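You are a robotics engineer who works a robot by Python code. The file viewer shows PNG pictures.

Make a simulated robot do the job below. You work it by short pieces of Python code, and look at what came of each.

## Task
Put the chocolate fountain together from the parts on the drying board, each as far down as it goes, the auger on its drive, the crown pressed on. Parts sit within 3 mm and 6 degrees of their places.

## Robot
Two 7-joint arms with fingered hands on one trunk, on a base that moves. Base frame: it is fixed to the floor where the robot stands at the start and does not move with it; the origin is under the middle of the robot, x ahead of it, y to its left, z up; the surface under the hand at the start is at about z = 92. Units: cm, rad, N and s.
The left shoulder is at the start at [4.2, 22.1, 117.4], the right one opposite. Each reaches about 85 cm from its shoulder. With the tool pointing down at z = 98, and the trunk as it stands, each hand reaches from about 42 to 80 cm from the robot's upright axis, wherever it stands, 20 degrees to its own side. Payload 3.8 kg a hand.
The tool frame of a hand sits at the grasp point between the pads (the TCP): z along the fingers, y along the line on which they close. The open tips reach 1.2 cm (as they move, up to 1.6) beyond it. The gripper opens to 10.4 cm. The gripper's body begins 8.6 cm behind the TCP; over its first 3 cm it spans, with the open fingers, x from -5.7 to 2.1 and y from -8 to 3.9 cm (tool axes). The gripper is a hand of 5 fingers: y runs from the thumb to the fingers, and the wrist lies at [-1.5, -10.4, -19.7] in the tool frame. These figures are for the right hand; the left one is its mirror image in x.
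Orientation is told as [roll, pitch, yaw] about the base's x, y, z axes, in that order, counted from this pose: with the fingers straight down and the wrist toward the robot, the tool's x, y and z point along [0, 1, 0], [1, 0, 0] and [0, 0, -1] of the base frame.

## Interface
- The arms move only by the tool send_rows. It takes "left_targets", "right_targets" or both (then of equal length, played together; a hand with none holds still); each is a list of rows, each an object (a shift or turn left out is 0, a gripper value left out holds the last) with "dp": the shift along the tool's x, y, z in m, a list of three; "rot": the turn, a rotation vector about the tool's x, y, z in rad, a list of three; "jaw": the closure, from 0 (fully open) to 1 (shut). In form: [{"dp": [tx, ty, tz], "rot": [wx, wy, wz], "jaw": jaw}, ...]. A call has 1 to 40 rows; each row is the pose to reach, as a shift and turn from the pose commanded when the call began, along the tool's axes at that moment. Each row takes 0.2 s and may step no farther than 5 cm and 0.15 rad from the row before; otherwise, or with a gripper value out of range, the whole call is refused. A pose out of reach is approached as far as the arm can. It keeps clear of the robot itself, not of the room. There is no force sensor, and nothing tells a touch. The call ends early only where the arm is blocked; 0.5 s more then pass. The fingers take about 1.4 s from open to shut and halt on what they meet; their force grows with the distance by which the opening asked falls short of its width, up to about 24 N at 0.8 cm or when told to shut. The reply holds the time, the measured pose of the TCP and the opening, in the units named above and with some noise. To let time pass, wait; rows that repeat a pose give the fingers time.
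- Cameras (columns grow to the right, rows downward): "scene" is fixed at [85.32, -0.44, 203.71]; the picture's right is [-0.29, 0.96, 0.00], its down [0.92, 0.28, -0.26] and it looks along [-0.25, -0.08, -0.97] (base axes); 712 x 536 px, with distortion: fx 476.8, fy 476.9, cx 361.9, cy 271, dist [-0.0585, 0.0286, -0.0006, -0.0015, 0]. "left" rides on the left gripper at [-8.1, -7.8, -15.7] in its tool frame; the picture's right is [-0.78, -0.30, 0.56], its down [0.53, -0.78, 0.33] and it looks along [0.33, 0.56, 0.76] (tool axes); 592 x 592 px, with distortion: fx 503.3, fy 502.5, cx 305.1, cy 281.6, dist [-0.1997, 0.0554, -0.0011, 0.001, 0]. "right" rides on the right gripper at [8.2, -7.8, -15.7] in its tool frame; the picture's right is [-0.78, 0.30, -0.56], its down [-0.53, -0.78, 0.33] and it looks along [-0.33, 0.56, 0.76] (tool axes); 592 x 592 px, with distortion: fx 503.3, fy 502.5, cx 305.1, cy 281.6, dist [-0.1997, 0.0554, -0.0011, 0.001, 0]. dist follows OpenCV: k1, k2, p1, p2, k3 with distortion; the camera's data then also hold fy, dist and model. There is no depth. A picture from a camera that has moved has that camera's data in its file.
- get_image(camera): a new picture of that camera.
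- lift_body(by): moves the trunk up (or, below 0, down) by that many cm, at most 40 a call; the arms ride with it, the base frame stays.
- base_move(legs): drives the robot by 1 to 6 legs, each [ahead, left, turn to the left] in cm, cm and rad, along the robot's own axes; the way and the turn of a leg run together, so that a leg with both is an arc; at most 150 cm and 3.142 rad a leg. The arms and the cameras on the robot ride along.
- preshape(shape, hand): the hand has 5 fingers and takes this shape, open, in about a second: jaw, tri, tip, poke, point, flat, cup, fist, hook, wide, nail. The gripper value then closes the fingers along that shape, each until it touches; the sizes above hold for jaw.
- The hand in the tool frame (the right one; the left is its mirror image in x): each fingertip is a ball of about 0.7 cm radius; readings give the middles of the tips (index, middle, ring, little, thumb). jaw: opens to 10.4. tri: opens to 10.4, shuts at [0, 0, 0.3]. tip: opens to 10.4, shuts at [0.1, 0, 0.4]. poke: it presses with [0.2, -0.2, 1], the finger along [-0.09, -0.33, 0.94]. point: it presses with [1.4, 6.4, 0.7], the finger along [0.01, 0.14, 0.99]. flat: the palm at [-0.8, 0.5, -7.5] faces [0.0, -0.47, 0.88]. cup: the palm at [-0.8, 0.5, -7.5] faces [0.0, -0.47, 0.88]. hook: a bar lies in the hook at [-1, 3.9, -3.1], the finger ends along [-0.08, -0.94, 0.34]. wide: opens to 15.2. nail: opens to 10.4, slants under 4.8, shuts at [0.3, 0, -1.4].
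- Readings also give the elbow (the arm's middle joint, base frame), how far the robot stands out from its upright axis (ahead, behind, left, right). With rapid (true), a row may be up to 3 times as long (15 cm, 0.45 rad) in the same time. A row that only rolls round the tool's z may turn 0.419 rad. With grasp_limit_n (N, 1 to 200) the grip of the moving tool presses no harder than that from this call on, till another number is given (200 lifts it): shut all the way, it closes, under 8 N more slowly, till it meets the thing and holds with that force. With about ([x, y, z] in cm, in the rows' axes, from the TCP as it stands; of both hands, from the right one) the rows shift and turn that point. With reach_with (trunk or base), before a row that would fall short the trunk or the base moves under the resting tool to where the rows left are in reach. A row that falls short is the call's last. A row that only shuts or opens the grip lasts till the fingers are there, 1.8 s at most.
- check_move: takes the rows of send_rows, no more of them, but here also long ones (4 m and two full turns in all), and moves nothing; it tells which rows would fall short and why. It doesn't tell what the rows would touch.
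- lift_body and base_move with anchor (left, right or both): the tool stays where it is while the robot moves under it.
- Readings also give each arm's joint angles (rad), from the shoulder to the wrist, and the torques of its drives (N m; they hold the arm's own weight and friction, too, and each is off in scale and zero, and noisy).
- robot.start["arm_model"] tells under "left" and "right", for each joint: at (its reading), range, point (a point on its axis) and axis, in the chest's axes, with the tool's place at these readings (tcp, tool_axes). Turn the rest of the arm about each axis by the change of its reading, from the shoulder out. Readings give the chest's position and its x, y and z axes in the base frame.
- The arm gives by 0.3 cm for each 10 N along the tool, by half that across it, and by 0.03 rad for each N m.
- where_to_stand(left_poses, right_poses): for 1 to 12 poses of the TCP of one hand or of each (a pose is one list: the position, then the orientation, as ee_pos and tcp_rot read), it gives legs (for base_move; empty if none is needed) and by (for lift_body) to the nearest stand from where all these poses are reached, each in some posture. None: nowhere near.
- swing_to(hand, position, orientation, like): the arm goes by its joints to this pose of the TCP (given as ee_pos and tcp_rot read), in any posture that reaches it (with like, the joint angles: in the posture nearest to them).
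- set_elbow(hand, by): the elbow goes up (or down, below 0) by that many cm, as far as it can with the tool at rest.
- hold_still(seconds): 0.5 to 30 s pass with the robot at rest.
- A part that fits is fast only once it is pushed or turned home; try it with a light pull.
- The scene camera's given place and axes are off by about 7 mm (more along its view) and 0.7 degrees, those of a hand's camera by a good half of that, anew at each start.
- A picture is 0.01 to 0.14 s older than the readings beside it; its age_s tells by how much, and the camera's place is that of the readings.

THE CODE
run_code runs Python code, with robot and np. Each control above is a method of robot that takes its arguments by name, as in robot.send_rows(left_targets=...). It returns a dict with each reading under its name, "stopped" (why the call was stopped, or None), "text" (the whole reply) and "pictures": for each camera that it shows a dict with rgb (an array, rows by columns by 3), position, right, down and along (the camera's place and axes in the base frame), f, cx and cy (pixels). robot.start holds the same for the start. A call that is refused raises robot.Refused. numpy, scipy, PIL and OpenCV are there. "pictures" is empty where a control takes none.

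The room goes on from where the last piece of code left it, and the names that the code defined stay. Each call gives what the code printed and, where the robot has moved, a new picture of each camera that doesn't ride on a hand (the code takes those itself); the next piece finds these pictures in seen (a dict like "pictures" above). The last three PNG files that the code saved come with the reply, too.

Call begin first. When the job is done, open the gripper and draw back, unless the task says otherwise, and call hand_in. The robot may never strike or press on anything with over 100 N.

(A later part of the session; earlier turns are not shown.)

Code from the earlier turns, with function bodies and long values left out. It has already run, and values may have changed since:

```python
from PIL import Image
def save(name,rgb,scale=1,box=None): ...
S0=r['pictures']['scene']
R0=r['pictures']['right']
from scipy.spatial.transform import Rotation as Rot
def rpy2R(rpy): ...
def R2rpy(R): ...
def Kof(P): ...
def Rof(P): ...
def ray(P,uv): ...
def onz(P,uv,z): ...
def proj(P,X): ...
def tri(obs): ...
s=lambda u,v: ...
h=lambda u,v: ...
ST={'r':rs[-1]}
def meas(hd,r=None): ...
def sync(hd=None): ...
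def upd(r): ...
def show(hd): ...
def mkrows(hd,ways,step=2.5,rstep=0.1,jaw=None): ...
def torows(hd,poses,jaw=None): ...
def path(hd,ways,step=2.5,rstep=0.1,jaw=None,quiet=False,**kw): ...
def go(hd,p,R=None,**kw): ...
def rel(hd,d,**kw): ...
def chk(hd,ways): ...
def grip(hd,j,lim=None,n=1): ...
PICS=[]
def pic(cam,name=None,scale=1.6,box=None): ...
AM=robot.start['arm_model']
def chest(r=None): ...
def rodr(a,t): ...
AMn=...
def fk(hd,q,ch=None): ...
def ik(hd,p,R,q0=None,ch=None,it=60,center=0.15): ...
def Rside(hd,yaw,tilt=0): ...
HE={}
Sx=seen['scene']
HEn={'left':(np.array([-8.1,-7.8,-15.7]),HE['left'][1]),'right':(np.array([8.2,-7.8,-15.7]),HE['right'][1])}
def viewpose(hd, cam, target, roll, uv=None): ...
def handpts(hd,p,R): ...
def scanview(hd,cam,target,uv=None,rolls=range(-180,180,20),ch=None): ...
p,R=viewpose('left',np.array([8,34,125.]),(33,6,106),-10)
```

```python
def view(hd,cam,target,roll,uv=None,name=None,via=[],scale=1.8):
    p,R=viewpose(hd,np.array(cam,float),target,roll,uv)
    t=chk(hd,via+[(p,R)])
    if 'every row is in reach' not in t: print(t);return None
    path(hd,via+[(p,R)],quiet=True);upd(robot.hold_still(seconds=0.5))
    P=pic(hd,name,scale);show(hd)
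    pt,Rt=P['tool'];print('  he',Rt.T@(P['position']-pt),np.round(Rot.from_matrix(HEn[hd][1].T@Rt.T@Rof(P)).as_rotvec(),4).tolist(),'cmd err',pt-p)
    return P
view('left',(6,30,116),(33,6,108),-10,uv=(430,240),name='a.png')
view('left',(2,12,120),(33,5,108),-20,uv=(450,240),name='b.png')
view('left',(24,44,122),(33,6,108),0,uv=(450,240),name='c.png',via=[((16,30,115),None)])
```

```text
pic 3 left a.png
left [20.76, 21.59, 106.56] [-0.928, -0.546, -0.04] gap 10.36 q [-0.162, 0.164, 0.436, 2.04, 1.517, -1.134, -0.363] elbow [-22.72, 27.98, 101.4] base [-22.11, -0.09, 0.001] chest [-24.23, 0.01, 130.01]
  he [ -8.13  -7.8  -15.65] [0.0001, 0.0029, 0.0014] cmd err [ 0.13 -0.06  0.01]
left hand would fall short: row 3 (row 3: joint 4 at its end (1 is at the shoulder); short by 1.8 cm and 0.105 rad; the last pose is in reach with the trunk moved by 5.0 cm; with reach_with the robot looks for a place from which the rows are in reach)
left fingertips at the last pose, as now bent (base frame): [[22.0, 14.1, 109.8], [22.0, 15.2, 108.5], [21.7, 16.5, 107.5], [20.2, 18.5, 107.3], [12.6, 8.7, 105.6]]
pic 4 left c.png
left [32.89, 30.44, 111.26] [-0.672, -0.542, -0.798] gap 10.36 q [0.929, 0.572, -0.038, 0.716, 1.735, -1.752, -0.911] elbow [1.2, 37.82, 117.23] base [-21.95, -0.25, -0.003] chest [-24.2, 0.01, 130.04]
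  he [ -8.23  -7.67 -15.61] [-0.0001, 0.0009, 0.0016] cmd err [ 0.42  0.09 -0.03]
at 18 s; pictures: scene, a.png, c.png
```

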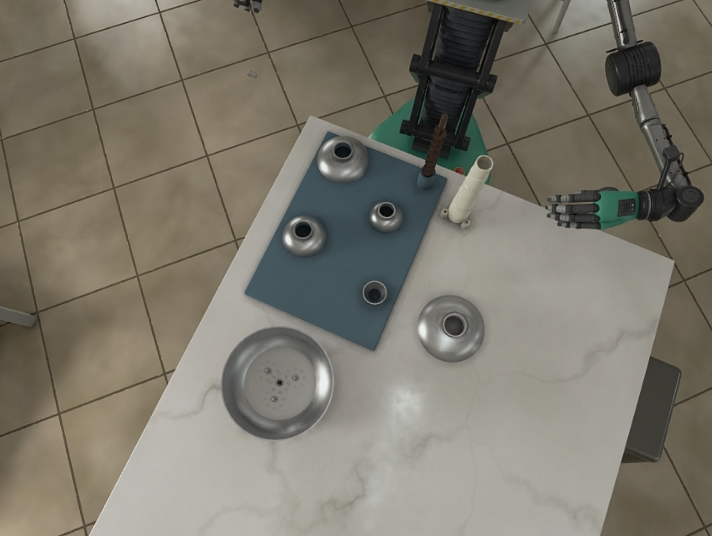

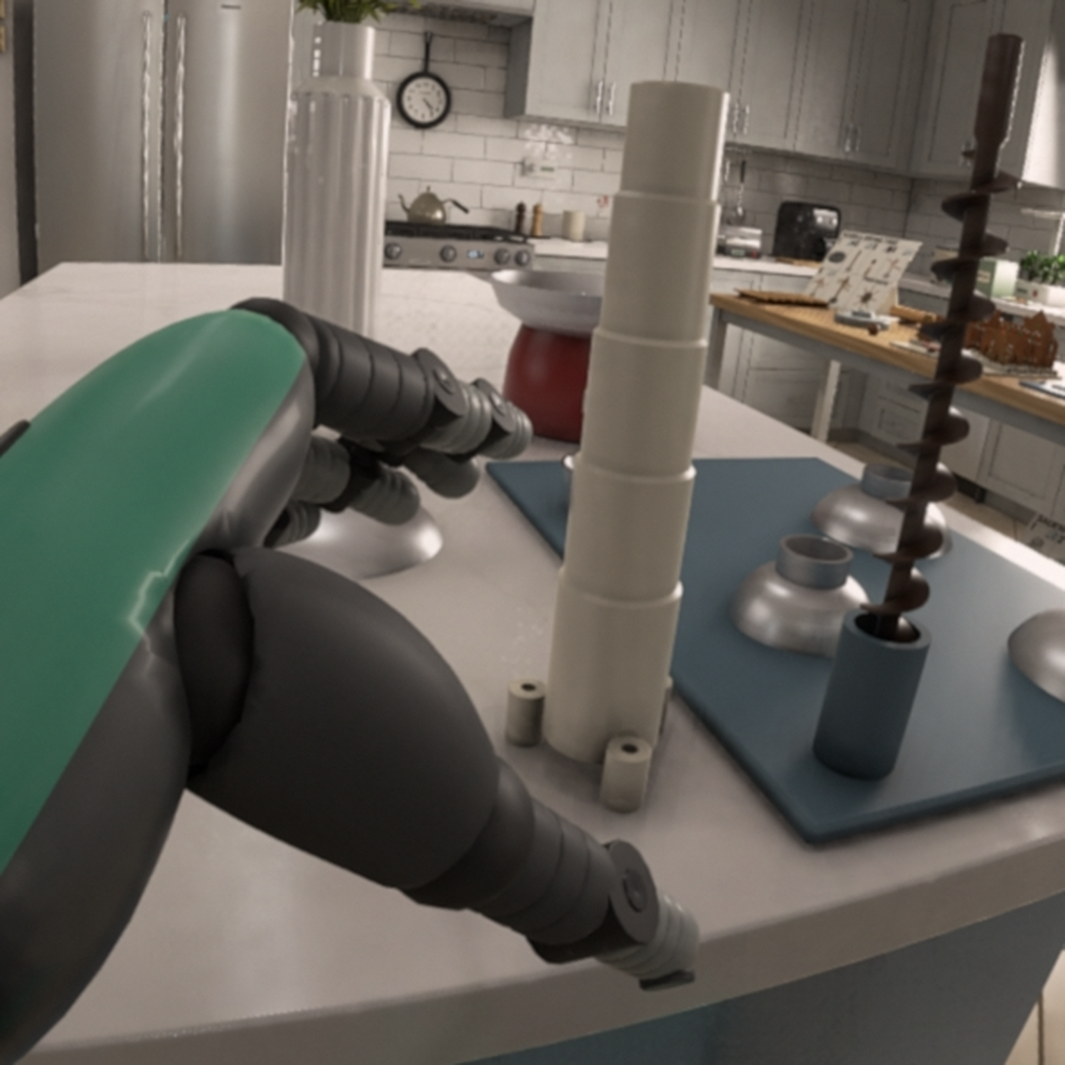

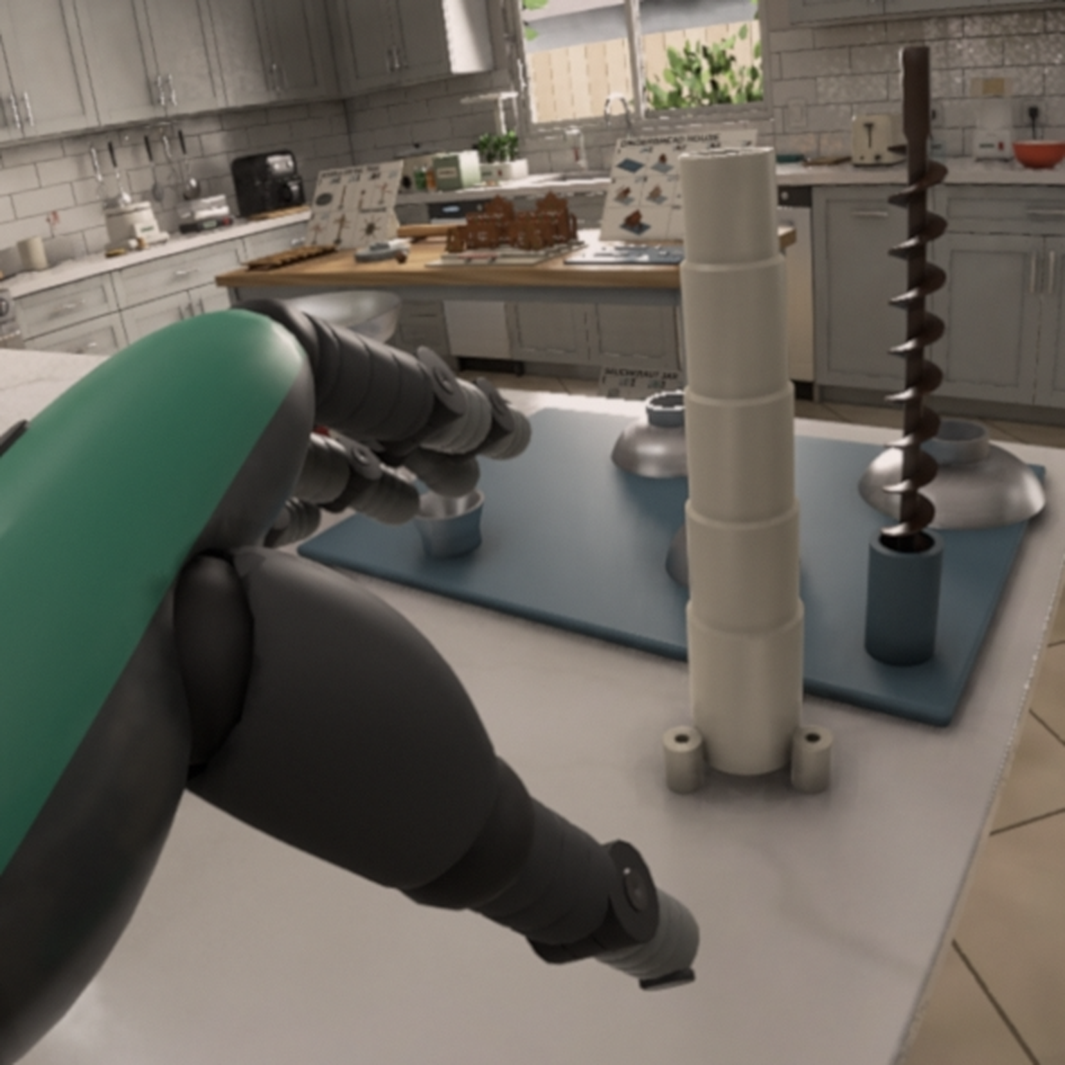

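```python
def crop(P,c,w=50,hh=None,k=8):
    hh=hh or w
    x0,y0=int(round(c[0]))-w,int(round(c[1]))-hh
    im=Image.fromarray(P['rgb']).crop((x0,y0,x0+2*w,y0+2*hh)).resize((2*w*k,2*hh*k),Image.BICUBIC)
    return im,(x0,y0,k)
def mosaic(name,ims,ncol=None):
    ncol=ncol or len(ims);W=max(i.width for i in ims);H=max(i.height for i in ims);nr=(len(ims)+ncol-1)//ncol
    M=Image.new('RGB',(W*ncol,H*nr))
    for j,i in enumerate(ims):M.paste(i,(W*(j%ncol),H*(j//ncol)))
    M.save(name)
def gam(im,g=0.6): return Image.fromarray((255*(np.asarray(im)/255.)**g).astype(np.uint8))
mosaic('a.png',[gam(crop(PICS[3],(550,75),35,65,7)[0]),gam(crop(PICS[4],(510,80),35,65,7)[0]),gam(crop(Sx,(440,135),20,37,12)[0])])
g=lambda u,v:((u+.5)/1.8-.5,(v+.5)/1.8-.5)
print('auger top',tri([(PICS[3],g(1005,38)),(PICS[4],g(915,48))]))
print('holder top',tri([(PICS[3],g(888,630)),(PICS[4],g(906,541)),(PICS[2],g(882,470))]))
print('footA',tri([(PICS[3],g(526,688)),(PICS[4],g(682,739)),(PICS[2],g(576,546))]))
print('footB',tri([(PICS[3],g(629,748)),(PICS[4],g(813,738)),(PICS[2],g(674,597))]))
print('coltop',tri([(PICS[4],g(727,152)),(PICS[2],g(692,23)),(PICS[0],h(869,617))]))
scanview('left',(45,35,140),(33,6,108),rolls=range(-60,100,20))
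print()
scanview('left',(25,15,150),(33,6,108),rolls=range(-100,100,20))
```

```text
auger top (array([ 29.37,   0.57, 123.98]), [0.02, 0.02])
holder top (array([ 29.43,   0.53, 100.21]), [0.16, 0.14, 0.11])
footA (array([37.15, 13.52, 95.48]), [0.2, 0.11, 0.1])
footB (array([31.58, 11.54, 95.43]), [0.14, 0.08, 0.07])
coltop (array([ 35.25,  10.31, 120.34]), [0.2, 0.19, 0.11])

-100 tcp [ 20.93   9.03 132.09] rpy [-0.36  0.79  1.25] mg 0.36 q [ 2.05  0.87 -1.44  1.87  1.89 -1.64  2.57] elbow [ -1.44  42.59 139.56] minz 127.9
-80 tcp [ 20.67  11.63 131.48] rpy [-0.41  0.7   0.88] mg 0.34 q [ 1.96  0.94 -1.37  1.86  1.85 -1.67  2.14] elbow [ -2.1   43.95 137.64] minz 127.7
-60 tcp [ 21.33  14.19 131.06] rpy [-0.41  0.6   0.55] mg 0.33 q [ 1.91  0.96 -1.33  1.79  1.84 -1.68  1.7 ] elbow [ -2.26  44.39 136.68] minz 127.7
-40 tcp [ 22.81  16.42 130.86] rpy [-0.37  0.51  0.23] mg 0.32 q [ 1.9   0.94 -1.34  1.67  1.83 -1.69  1.25] elbow [ -1.62  43.89 136.56] minz 127.9
-20 tcp [ 24.95  18.03 130.93] rpy [-0.3   0.44 -0.07] mg 0.31 q [ 1.91  0.87 -1.36  1.51  1.82 -1.69  0.82] elbow [ -0.22  42.44 137.09] minz 128.3
0 tcp [ 27.49  18.84 131.24] rpy [-0.22  0.38 -0.37] mg 0.30 q [ 1.92  0.76 -1.39  1.33  1.82 -1.71  0.39] elbow [  1.65  40.05 138.  ] minz 128.9
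20 tcp [ 30.12  18.74 131.76] rpy [-0.12  0.35 -0.68] mg 0.27 q [ 1.94  0.63 -1.4   1.13  1.81 -1.73 -0.02] elbow [  3.59  36.81 139.  ] minz 129.5
40 tcp [ 32.52  17.75 132.43] rpy [-0.02  0.35 -0.98] mg 0.24 q [ 1.95  0.48 -1.4   0.94  1.79 -1.76 -0.41] elbow [  5.22  32.99 139.91] minz 130.1
60 tcp [ 34.41  16.   133.16] rpy [ 0.08  0.37 -1.28] mg 0.21 q [ 1.96  0.34 -1.38  0.78  1.75 -1.79 -0.79] elbow [  6.25  29.13 140.68] minz 130.7
80 tcp [ 35.55  13.68 133.88] rpy [ 0.16  0.43 -1.58] mg 0.19 q [ 1.97  0.24 -1.37  0.68  1.73 -1.81 -1.13] elbow [  6.61  26.13 141.3 ] minz 131.1
at 18 s; pictures: a.png
```

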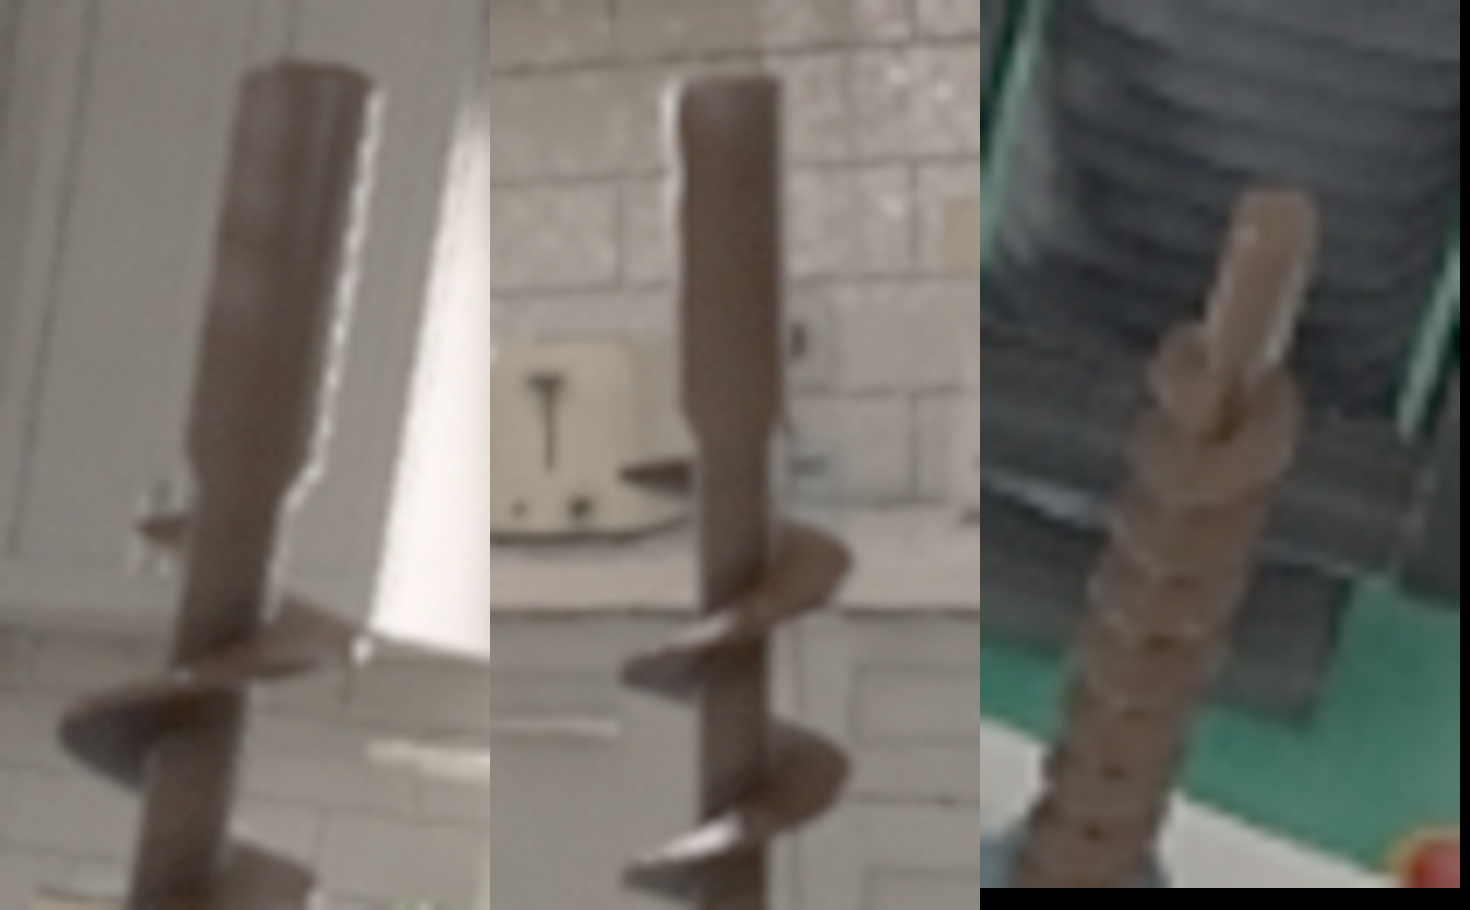

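```python
view('left',(25,15,150),(33,6,108),40,uv=(430,240),name='a.png',via=[((30,30,134),None)])
view('left',(22,10,152),(45,-8,95),10,uv=(440,240),name='b.png')
view('left',(18,26,140),(45,-8,95),0,uv=(440,220),name='c.png')
```

```text
pic 5 left a.png
left [33.11, 16.38, 132.24] [-0.064, 0.285, -1.002] gap 10.36 q [1.719, 0.379, -0.881, 0.911, 1.415, -1.918, -0.41] elbow [7.39, 30.42, 135.41] base [-21.95, -0.25, -0.003] chest [-24.23, -0.0, 129.94]
  he [ -8.12  -7.74 -15.78] [0.0006, 0.001, -0.001] cmd err [ 0.5   0.05 -0.06]
pic 6 left b.png
left [29.56, 11.53, 133.97] [-0.253, 0.101, -0.36] gap 10.36 q [1.524, 0.565, -0.747, 1.485, 1.349, -1.758, 0.539] elbow [5.48, 35.88, 131.13] base [-21.95, -0.25, -0.003] chest [-24.32, 0.08, 130.66]
  he [ -8.25  -7.7  -15.82] [-0.0006, 0.0008, 0.0] cmd err [ 0.51  0.01 -0.12]
pic 7 left c.png
left [27.39, 22.26, 123.19] [-0.433, -0.099, -0.452] gap 10.36 q [0.897, 1.005, -0.408, 1.761, 1.621, -1.368, 0.204] elbow [-5.54, 45.95, 122.19] base [-21.96, -0.24, -0.003] chest [-24.22, 0.04, 130.67]
  he [ -8.22  -7.97 -15.77] [0.002, 0.0001, 0.0006] cmd err [ 0.49 -0.17 -0.05]
at 28 s; pictures: scene, a.png, b.png, c.png
```

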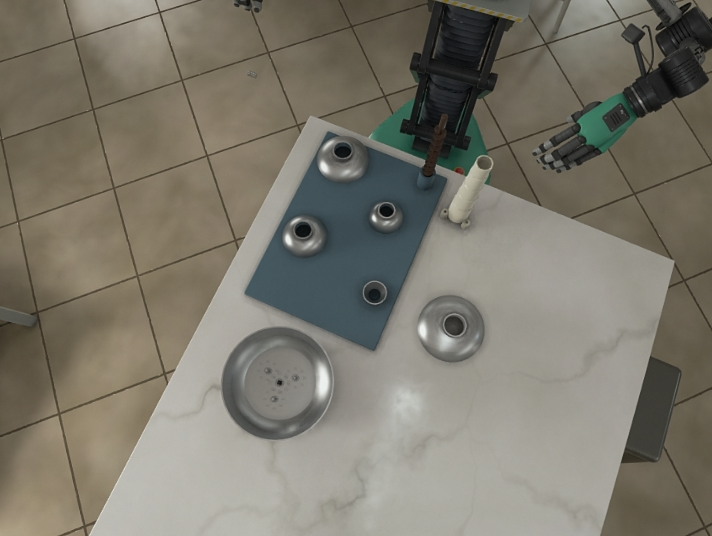

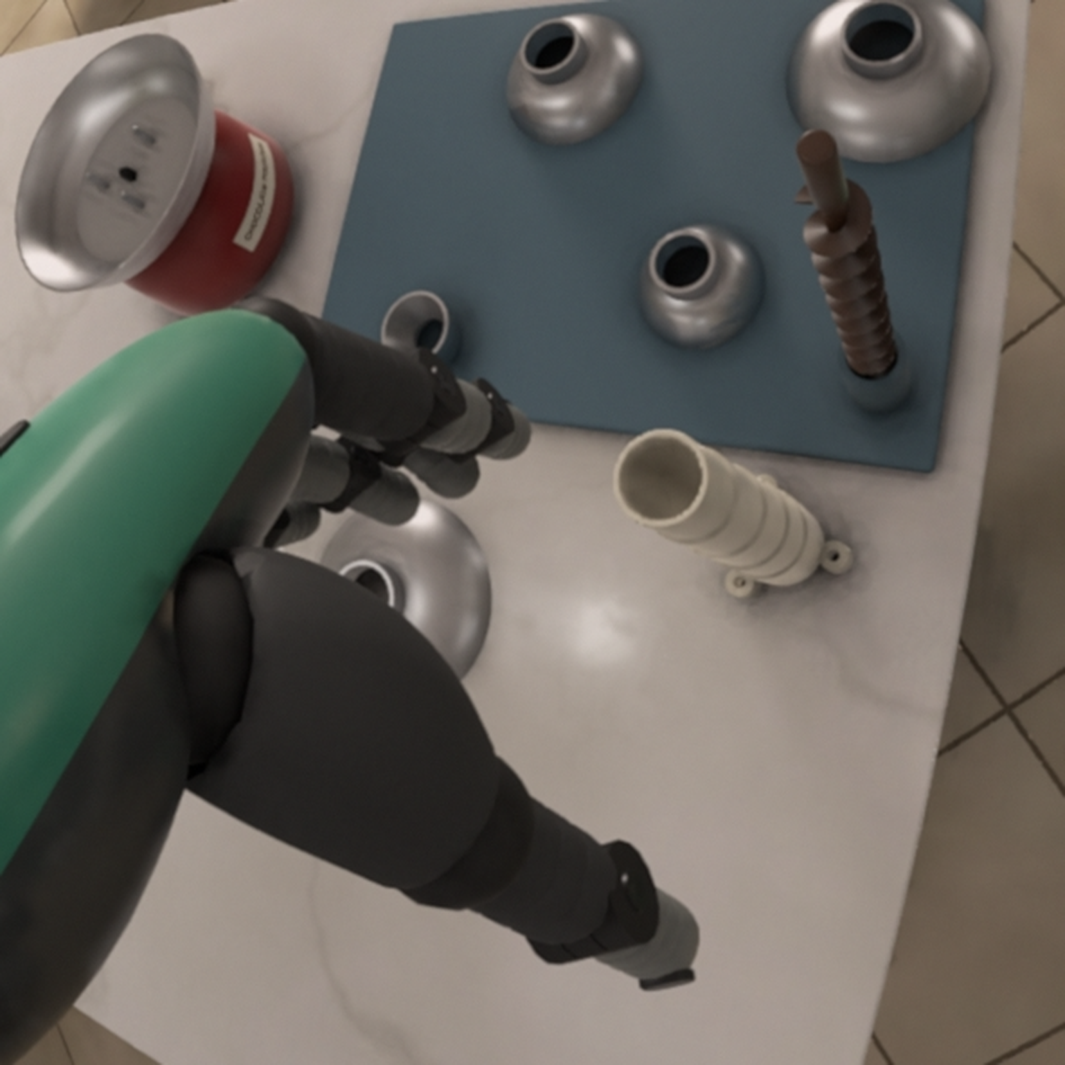

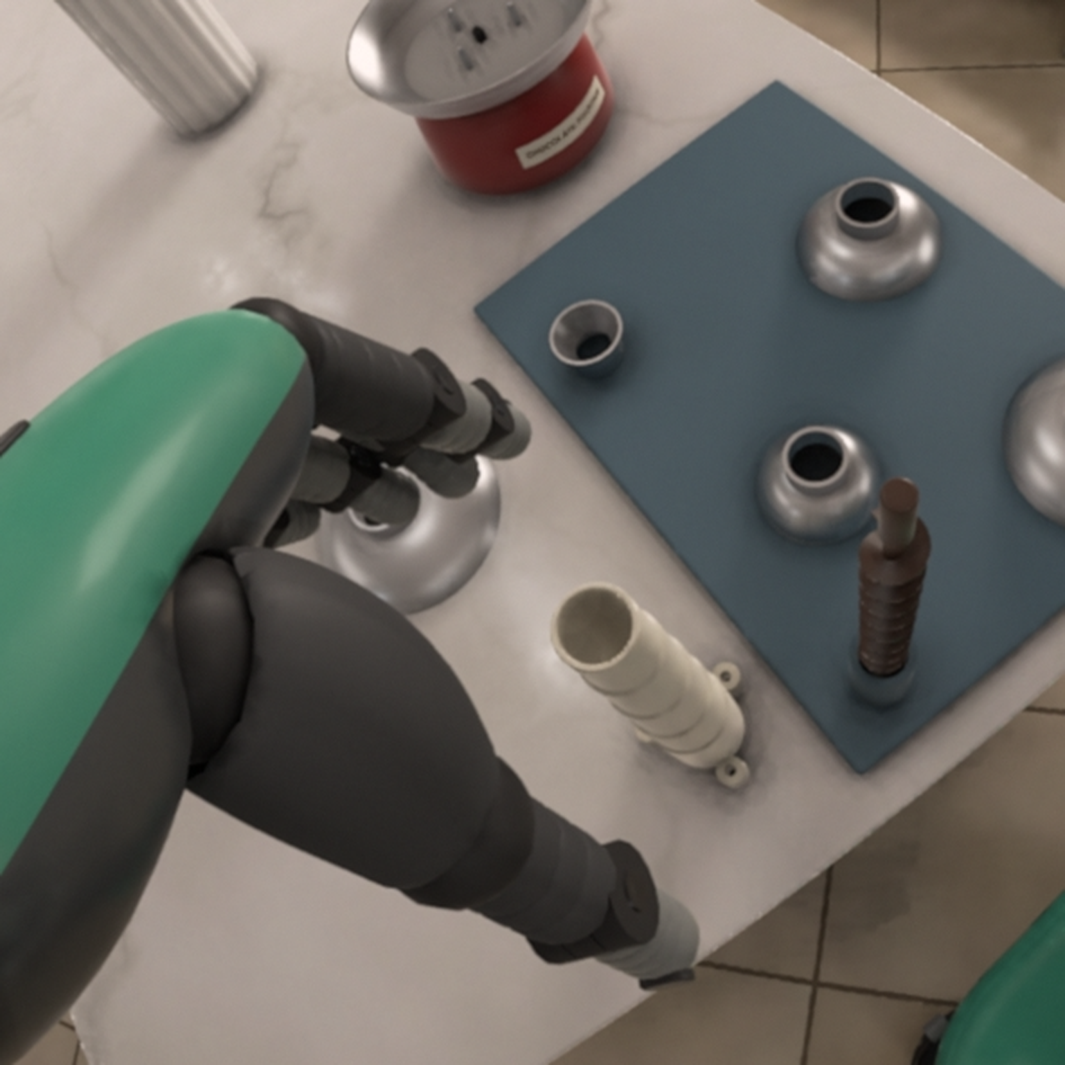

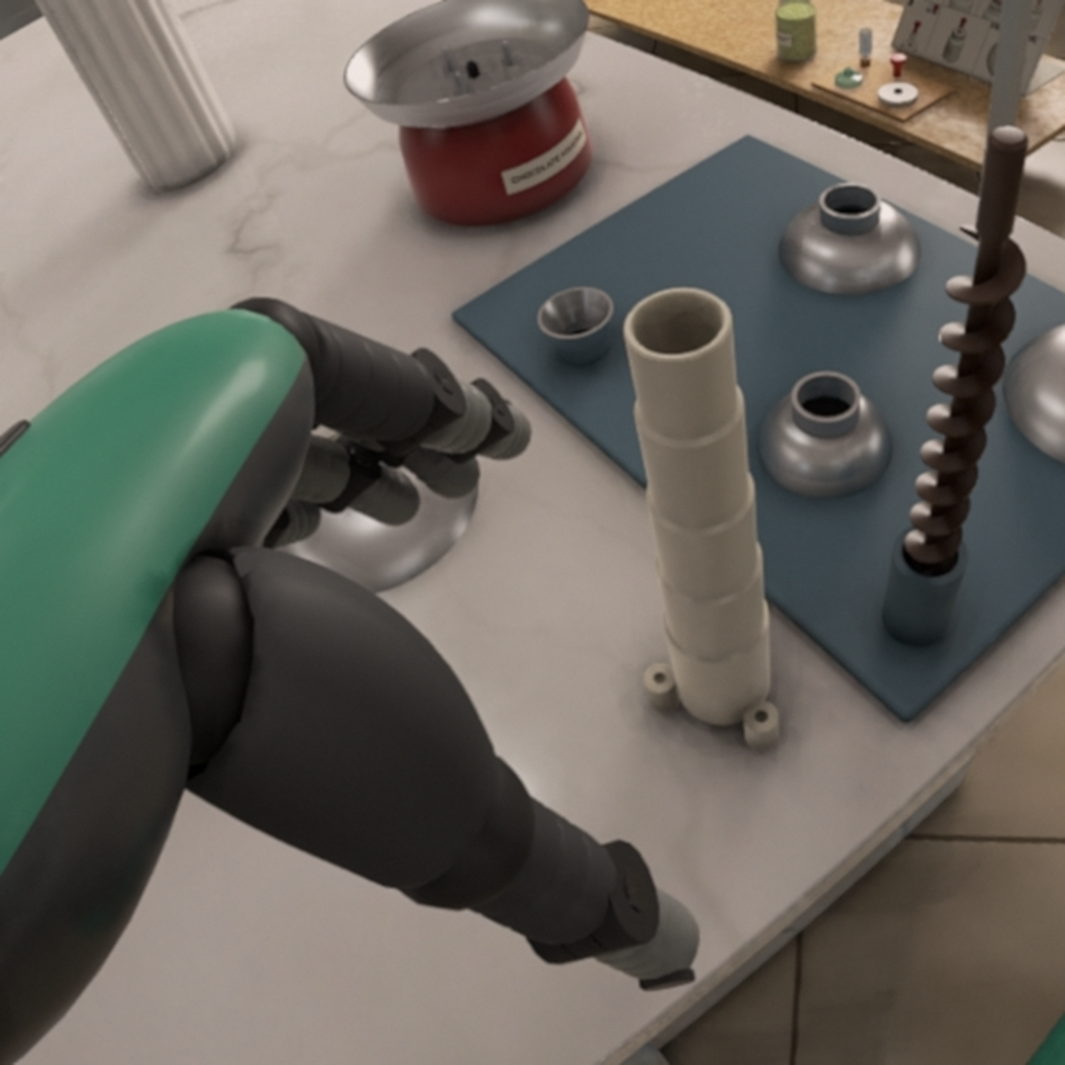

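```python
path('left',[((22,26,142),rpy2R([-0.3,-0.2,-0.2]))])
print(onz(S0,(252,74),0),onz(S0,(0,310),0),onz(S0,(0,0),0),onz(S0,(0,535),0))
Sx=pic('scene')
mosaic('a.png',[crop(Sx,(252,74),25,25,12)[0]])
print('side table', tri([(R0,h(745,318)),(PICS[1],h(723,292))]), onz(PICS[1],h(723,292),0),onz(PICS[1],h(905,160),80),onz(PICS[1],h(880,420),80))
print(tri([(PICS[4],g(216,278)),(PICS[3],g(707,296)),(PICS[1],h(905,158))]))
print('vase',onz(PICS[6],g(215,100),92),onz(PICS[7],g(190,160),92))
```

```text
left [22.25, 25.82, 141.83] [-0.305, -0.197, -0.199] gap 10.36 q [1.401, 1.033, -0.41, 1.803, 1.52, -1.689, 0.55] elbow [-3.97, 46.58, 130.14] base [-21.96, -0.25, -0.003] chest [-24.23, -0.01, 130.64]
   err [ 0.25 -0.18 -0.17] [-0.004, 0.004, 0.0]
[-50.25 -98.93   0.  ] [  95.65 -164.48    0.  ] [ -56.61 -246.77    0.  ] [ 176.8  -121.76   -0.  ]
side table (array([ 263.42, -166.56,   -2.84]), [0.49, 0.49]) [ 258.25 -163.68    0.  ] [ 271.24 -164.52   80.  ] [ 142.86 -146.1    80.  ]
(array([ 249.57, -150.48,   89.06]), [1.57, 0.65, 2.15])
vase [131.82   0.22  92.  ] [133.99  -0.91  92.  ]
at 30 s; pictures: scene, a.png
```

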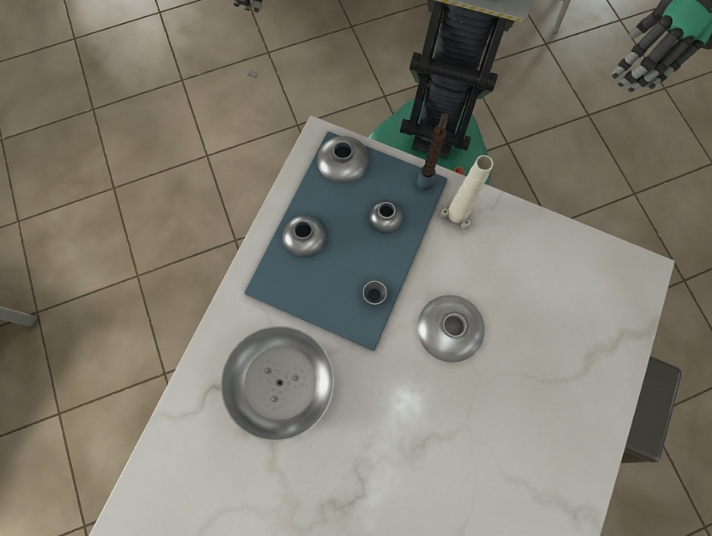

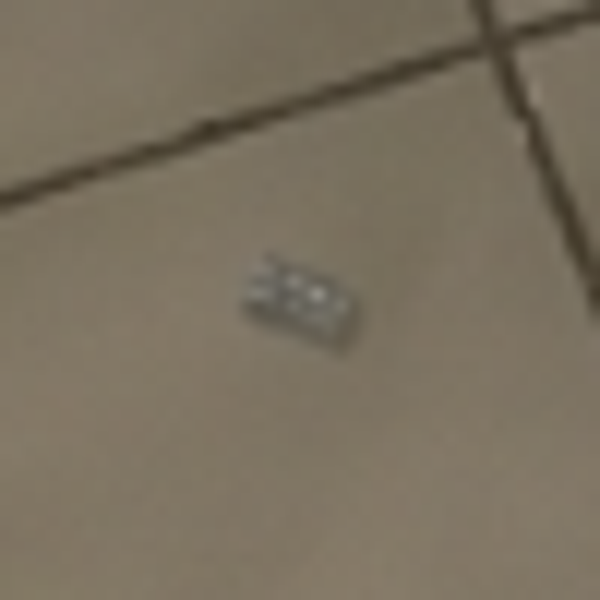

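```python
def base(legs,**kw):
    r=upd(robot.base_move(legs=legs,**kw));sync();print('base',r['robot x, y, heading'],'stands',r['stands out']);return r
def base_to(x,y,hdg,**kw):
    bx,by,bh=ST['r']['robot x, y, heading'];d=np.array([x-bx,y-by]);c,s_=np.cos(bh),np.sin(bh)
    legs=[]
    if np.linalg.norm(d)>0.3:legs.append([float(c*d[0]+s_*d[1]),float(-s_*d[0]+c*d[1]),0])
    if abs(hdg-bh)>0.02:legs.append([0,0,float(hdg-bh)])
    return base(legs,**kw)
base([[0,-50,0],[30,-28,0]])
pic('right','a.png',1.3)
base([[0,0,1.448]])
pic('right','b.png',1.3);pic('left','c.png',1.3)
```

```text
base [7.9, -77.98, -0.008] stands [55.6, 39.1, 54.4, 51.8]
pic 9 right a.png
base [7.52, -78.07, 1.447] stands [55.8, 34.5, 54.3, 51.9]
pic 10 right b.png
pic 11 left c.png
at 40 s; pictures: scene, a.png, b.png, c.png
```

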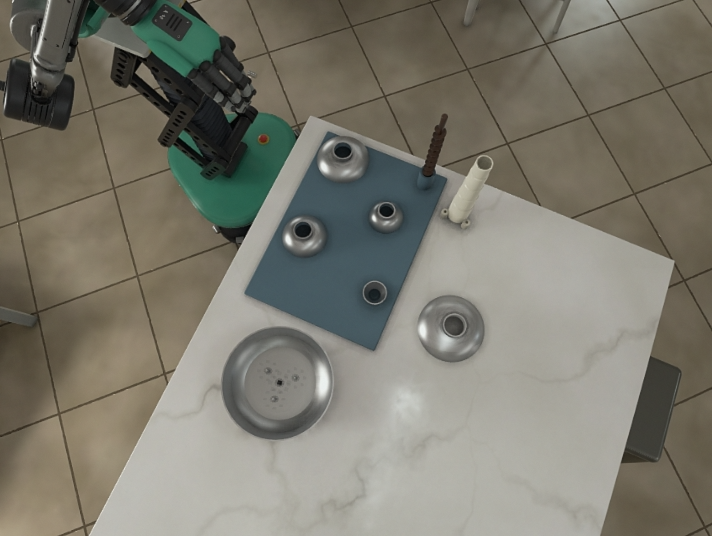

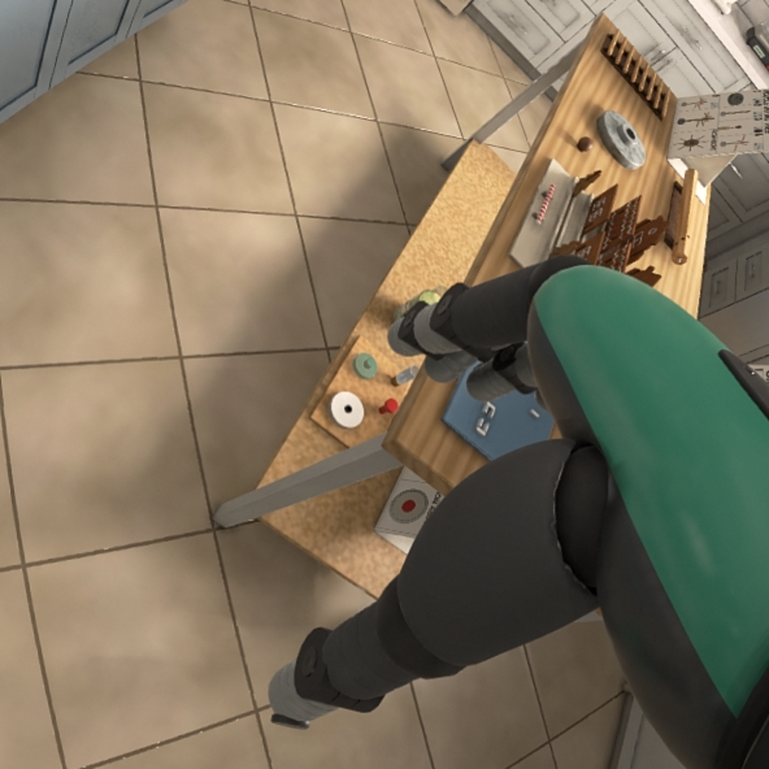

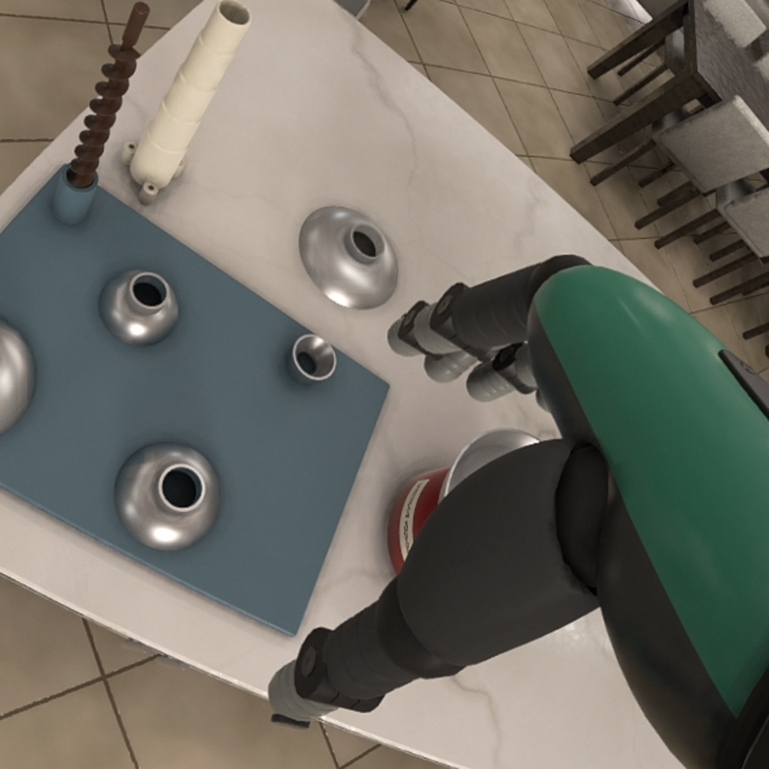

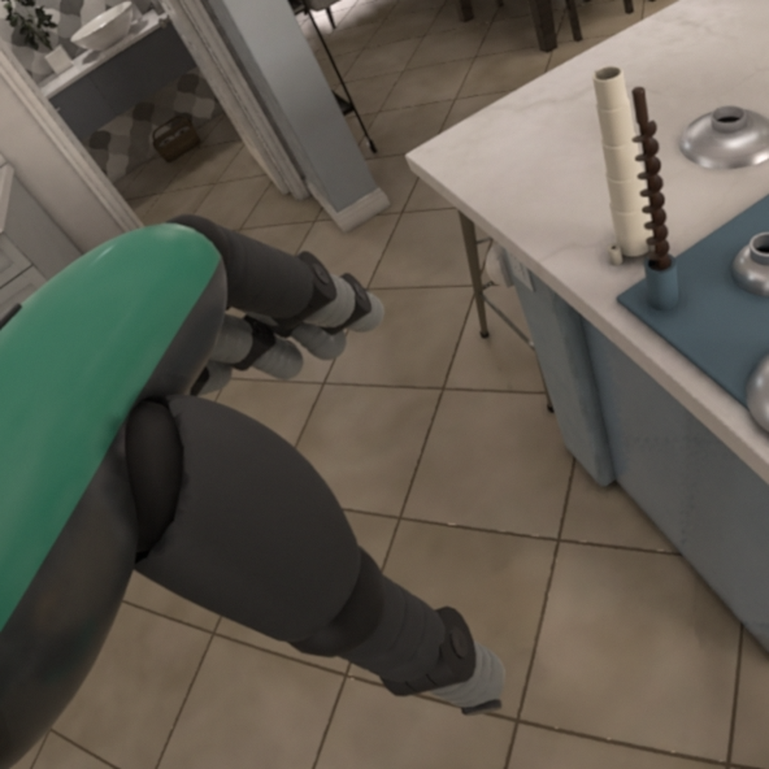

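```python
k13=lambda u,v:((u+.5)/1.3-.5,(v+.5)/1.3-.5)
print('cab',[onz(PICS[9],k13(*uv),10) for uv in [(0,122),(180,2)]])
print('side leg',onz(PICS[9],k13(218,520),0),'corner',onz(PICS[9],k13(384,445),90),onz(PICS[9],k13(603,13),90))
Sx=seen['scene']
print('robot base',[onz(Sx,uv,20) for uv in [(168,150),(215,228),(240,230),(295,125),(262,113)]],onz(Sx,(237,243),3))
print('table edge',[onz(Sx,uv,92.5) for uv in [(311,116),(240,252),(90,535)]])
print('island floor',onz(PICS[11],k13(610,487),0),onz(PICS[11],k13(768,650),0))
```

```text
cab [array([149.01, -43.3 ,  10.  ]), array([227.94, -52.2 ,  10.  ])]
side leg [  92.7  -143.38    0.  ] corner [  86.08 -136.48   90.  ] [ 249.98 -157.52   90.  ]
robot base [array([   9.73, -110.83,   20.  ]), array([ 37.44, -77.84,  20.  ]), array([ 35.3 , -67.62,  20.  ]), array([-17.4 , -61.82,  20.  ]), array([-19.  , -77.81,  20.  ])] [ 36.81 -72.96   3.  ]
table edge [array([ 19.33, -34.39,  92.5 ]), array([ 60.41, -39.09,  92.5 ]), array([129.5 , -48.05,  92.5 ])]
island floor [34.69 30.59  0.  ] [ 30.6 -25.1   0. ]
at 40 s; pictures: none, as the robot has not moved
```

```python
print('coltop',tri([(PICS[10],k13(234,13)),(PICS[11],k13(609,73))]),'auger',tri([(PICS[10],k13(142,7)),(PICS[11],k13(638,90))]))
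base([[3,-32,0]]);upd(robot.hold_still(seconds=0.5))
pic('right','a.png',1.3);pic('left','b.png',1.3)
base([[2,-34,0]]);upd(robot.hold_still(seconds=0.5))
pic('right');pic('left','c.png',1.3)
show('left');show('right')
```

```text
coltop (array([ 34.22,   8.99, 121.11]), [0.79, 0.79]) auger (array([ 28.82,  -0.52, 124.28]), [0.7, 0.7])
base [39.47, -79.26, 1.454] stands [55.8, 33.6, 54.1, 52.1]
pic 12 right a.png
pic 13 left b.png
base [73.66, -81.32, 1.451] stands [55.8, 33.5, 54.2, 52.1]
pic 15 left c.png
left [53.13, -34.15, 142.0] [-0.301, -0.2, 1.253] gap 10.36 q [1.401, 1.033, -0.412, 1.805, 1.518, -1.689, 0.548] elbow [29.51, -57.83, 130.3] base [73.63, -81.32, 1.451] chest [73.41, -83.55, 130.52]
right [112.75, -37.34, 142.8] [-0.003, 0.002, 1.451] gap 10.37 q [1.833, 0.949, -0.887, 1.471, -1.848, 1.888, -2.745] elbow [120.32, -67.18, 137.02] base [73.63, -81.32, 1.451] chest [73.41, -83.55, 130.52]
at 47 s; pictures: scene, a.png, b.png, c.png
```

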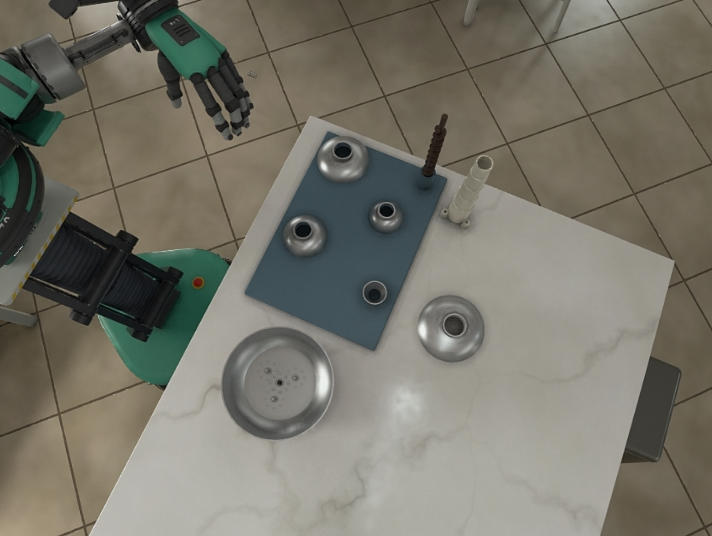

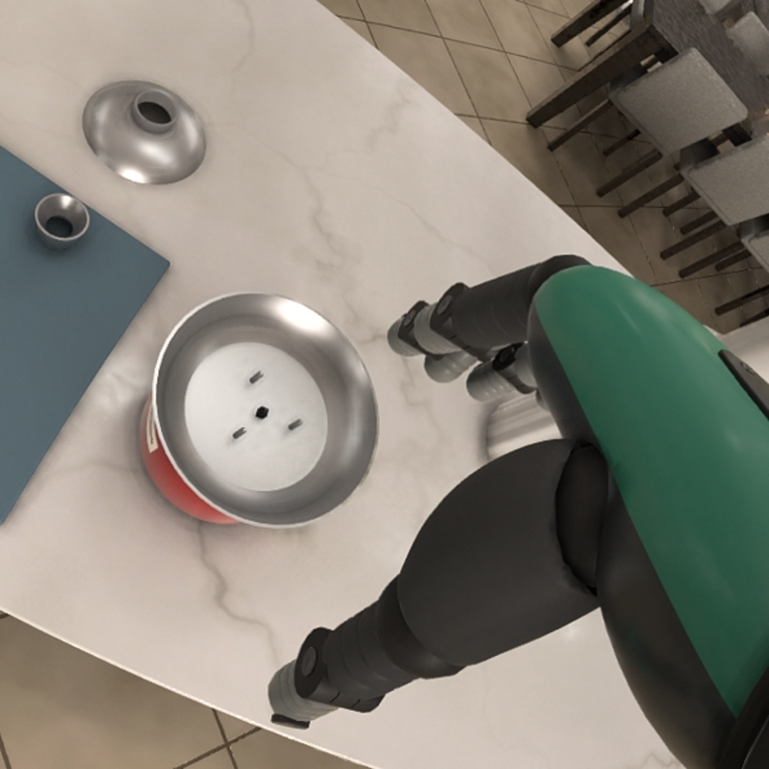

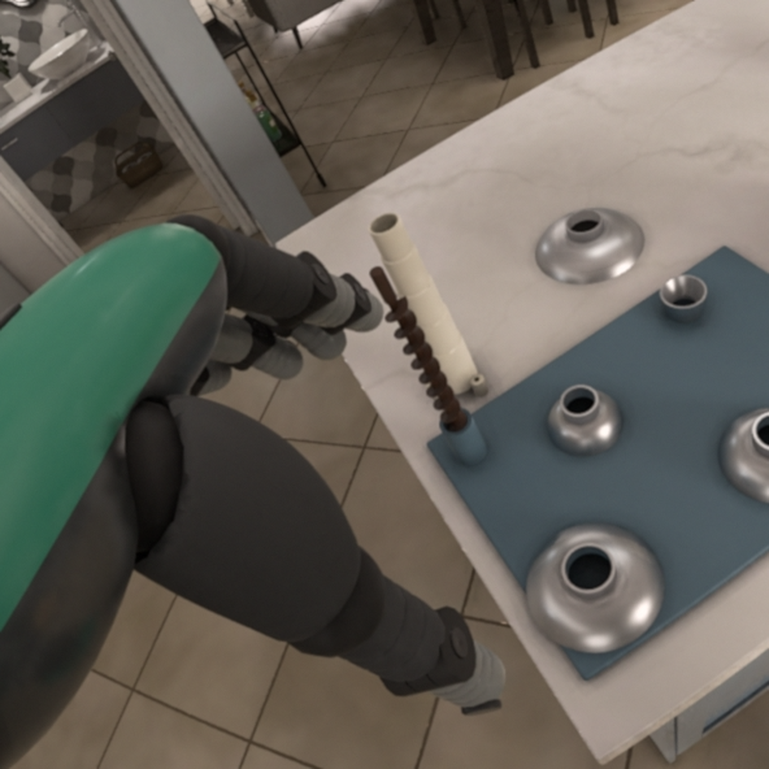

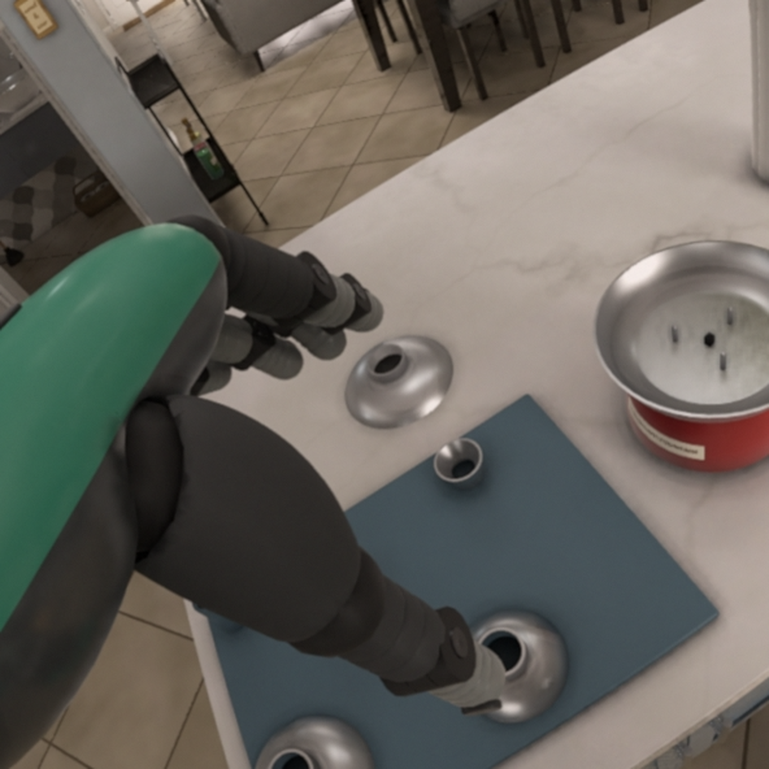

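```python
F=np.array([86.5,-16.3,104])
qL=np.array(ST['r']['left_joint angles'])
seedsR={'cur':None,'nat':[0.9,0.6,-0.4,1.6,1.4,-1.4,0.0],'flip':[0.9,0.6,-0.4,1.6,-1.6,1.4,-2.8],'flip2':[0.9,0.6,-0.4,1.6,-1.6,1.4,2.8]}
def scan2(hd,cam,target,uv=None,rolls=range(-100,101,25),seeds=seedsR,ch=None):
    for roll in rolls:
        p,R=viewpose(hd,np.array(cam,float),target,roll,uv)
        for n,q0 in seeds.items():
            q,err,mg,pts=ik(hd,p,R,q0,ch=ch)
            if err<0.3:print(roll,n,'tcp',p,'mg %.2f'%mg,'q',q,'elbow',pts[3],'minz %.1f'%handpts(hd,p,R)[:,2].min())
print(np.array(AM['right']['axis']),np.array(AM['left']['axis']))
scan2('right',(102,-36,126),F,uv=(150,220))
print();scan2('right',(86,-40,130),F,uv=(150,220),seeds={'nat':seedsR['nat']})
print();scan2('right',(110,-20,126),F,uv=(150,220),seeds={'nat':seedsR['nat']})
```

```text
[[ 0.   -1.    0.  ]
 [ 0.28  0.   -0.96]
 [ 0.57 -0.8   0.17]
 [-0.77 -0.45  0.46]
 [ 0.31  0.36  0.88]
 [-0.29  0.92 -0.27]
 [ 0.69 -0.   -0.73]] [[ 0.   -1.    0.  ]
 [-0.18  0.    0.98]
 [-0.9  -0.39 -0.16]
 [ 0.41 -0.72 -0.56]
 [-0.31  0.47 -0.83]
 [-0.37 -0.86 -0.35]
 [-0.69  0.    0.73]]
-100 nat tcp [ 94.74 -19.39 119.22] mg 0.79 q [ 1.18  0.59 -0.76  1.39  1.38 -1.22 -1.45] elbow [113.26 -60.08 122.42] minz 117.9
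-100 flip2 tcp [ 94.74 -19.39 119.22] mg 0.88 q [ 1.28  0.66 -0.93  1.39 -1.64  1.12  1.71] elbow [114.67 -60.53 124.68] minz 117.9
-75 nat tcp [ 97.59 -19.27 117.32] mg 0.80 q [ 1.13  0.59 -0.67  1.31  1.38 -1.21 -1.14] elbow [113.27 -60.55 121.23] minz 116.5
-75 flip2 tcp [ 97.59 -19.27 117.32] mg 0.89 q [ 1.21  0.67 -0.85  1.31 -1.63  1.11  2.02] elbow [114.81 -61.04 123.39] minz 116.5
-50 nat tcp [ 99.73 -20.34 114.85] mg 0.83 q [ 1.03  0.61 -0.58  1.3   1.37 -1.18 -0.79] elbow [113.91 -61.98 119.4 ] minz 113.1
-50 flip2 tcp [ 99.73 -20.34 114.85] mg 0.64 q [ 1.1   0.68 -0.73  1.31 -1.67  1.1   2.36] elbow [115.3  -62.4  121.12] minz 113.1
-25 nat tcp [100.76 -22.39 112.3 ] mg 0.87 q [ 0.89  0.66 -0.49  1.38  1.34 -1.14 -0.39] elbow [114.9  -64.41 117.1 ] minz 110.4
-25 flip2 tcp [100.76 -22.39 112.3 ] mg 0.25 q [ 0.88  0.65 -0.47  1.38 -1.82  1.15  2.75] elbow [114.62 -64.33 116.81] minz 110.4
0 nat tcp [100.48 -25.03 110.13] mg 0.92 q [ 0.73  0.71 -0.42  1.51  1.3  -1.09  0.07] elbow [115.96 -67.62 114.92] minz 108.8
0 flip2 tcp [100.48 -25.03 110.13] mg 0.02 q [ 0.65  0.22  0.12  1.51 -2.33  1.49  2.98] elbow [104.64 -64.13 109.14] minz 108.8
25 cur tcp [ 98.95 -27.78 108.75] mg 0.53 q [ 1.    1.08 -1.05  1.68 -1.6   0.69 -2.48] elbow [121.88 -71.12 122.82] minz 107.4
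25 nat tcp [ 98.95 -27.78 108.75] mg 0.84 q [ 0.57  0.76 -0.37  1.68  1.22 -1.05  0.58] elbow [116.76 -70.96 113.28] minz 107.4
25 flip tcp [ 98.95 -27.78 108.75] mg 0.51 q [ 0.81  1.   -0.79  1.68 -1.7   0.8  -2.49] elbow [120.83 -71.3  119.71] minz 107.4
50 cur tcp [ 96.45 -30.11 108.42] mg 0.67 q [ 0.96  1.15 -1.07  1.84 -1.78  0.66 -1.84] elbow [122.67 -72.97 123.08] minz 104.6
50 nat tcp [ 96.45 -30.11 108.42] mg 0.67 q [ 0.43  0.78 -0.32  1.84  1.11 -1.06  1.12] elbow [116.86 -73.51 111.96] minz 104.6
50 flip tcp [ 96.45 -30.11 108.42] mg 0.67 q [ 0.64  1.02 -0.67  1.84 -1.88  0.83 -1.9 ] elbow [120.97 -73.51 118.12] minz 104.6
75 cur tcp [ 93.46 -31.59 109.2 ] mg 0.53 q [ 0.92  1.16 -1.06  1.98 -1.95  0.72 -1.2 ] elbow [122.76 -73.47 122.81] minz 102.9
75 nat tcp [ 93.46 -31.59 109.2 ] mg 0.53 q [ 0.35  0.72 -0.28  1.98  0.97 -1.16  1.66] elbow [115.46 -74.47 110.08] minz 102.9
75 flip tcp [ 93.46 -31.59 109.2 ] mg 0.53 q [ 0.55  0.99 -0.6   1.98 -2.04  0.92 -1.32] elbow [120.5  -74.27 116.72] minz 102.9
100 cur tcp [ 90.53 -31.94 110.95] mg 0.44 q [ 0.95  1.11 -1.07  2.07 -2.04  0.83 -0.62] elbow [122.28 -72.28 122.59] minz 103.3
100 nat tcp [ 90.53 -31.94 110.95] mg 0.44 q [ 0.33  0.52 -0.23  2.07  0.82 -1.36  2.11] elbow [111.06 -73.4  106.99] minz 103.3
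100 flip tcp [ 90.53 -31.94 110.95] mg 0.44 q [ 0.6   0.95 -0.65  2.07 -2.12  1.02 -0.75] elbow [119.91 -73.07 116.42] minz 103.3

-100 nat tcp [ 90.92 -23.42 121.32] mg 0.65 q [ 1.48  0.57 -1.17  1.62  0.97 -1.36 -0.33] elbow [112.36 -58.09 128.66] minz 119.7
-75 nat tcp [ 93.19 -25.34 119.61] mg 0.65 q [ 1.35  0.68 -1.07  1.74  0.9  -1.36  0.08] elbow [114.93 -60.41 126.15] minz 119.2
-50 nat tcp [ 94.16 -27.78 117.4 ] mg 0.63 q [ 1.2   0.77 -0.97  1.88  0.82 -1.37  0.52] elbow [116.92 -63.11 123.44] minz 116.3
-25 nat tcp [ 93.65 -30.28 115.11] mg 0.49 q [ 1.03  0.83 -0.88  2.02  0.71 -1.4   0.98] elbow [117.92 -65.57 120.74] minz 113.9
0 nat tcp [ 91.75 -32.38 113.16] mg 0.37 q [ 0.86  0.8  -0.79  2.14  0.57 -1.49  1.44] elbow [117.23 -67.07 117.33] minz 112.4
25 nat tcp [ 88.82 -33.67 111.93] mg 0.31 q [ 0.64  0.61 -0.67  2.21  0.35 -1.64  1.79] elbow [113.01 -67.75 111.61] minz 110.5
50 nat tcp [ 85.41 -33.92 111.63] mg 0.23 q [ 0.39  0.18 -0.51  2.21 -0.06 -1.77  1.89] elbow [101.18 -69.82 104.43] minz 108.1
75 nat tcp [ 82.16 -33.09 112.34] mg 0.22 q [ 0.31 -0.13 -0.49  2.14 -0.34 -1.78  2.14] elbow [ 92.06 -71.01 103.62] minz 106.6
100 nat tcp [ 79.67 -31.31 113.9 ] mg 0.11 q [ 0.35 -0.29 -0.51  2.02 -0.45 -1.8   2.54] elbow [ 87.53 -69.83 105.2 ] minz 107.0

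100 nat tcp [ 99.22 -24.89 110.69] mg 0.48 q [ 1.11  0.58 -0.7   0.87  1.65 -1.53  0.92] elbow [112.9  -60.46 120.78] minz 103.2
at 47 s; pictures: none, as the robot has not moved
```

```python
p,R=viewpose('right',np.array([102,-36,126.]),F,-50,(150,220))
p=np.array([104,-34,135.])
q,err,mg,pts=ik('right',p,R,seedsR['nat']);print(q,err,mg)
try:
    r=upd(robot.swing_to(hand='right',position=p.tolist(),orientation=R2rpy(R).tolist(),like=q.tolist()));sync('right');show('right')
except robot.Refused as e: print('refused',e)
pic('right','a.png',1.3)
```

```text
[ 1.36  1.01 -0.62  1.65  1.73 -1.43 -0.49] 7.485214424501281e-14 0.5774751973796901
right [104.12, -33.99, 134.96] [-0.213, -0.263, 2.513] gap 10.37 q [1.332, 0.997, -0.574, 1.648, 1.712, -1.45, -0.487] elbow [121.23, -67.86, 128.08] base [73.63, -81.32, 1.451] chest [73.33, -83.63, 130.39]
pic 16 right a.png
at 52 s; pictures: scene, a.png
```

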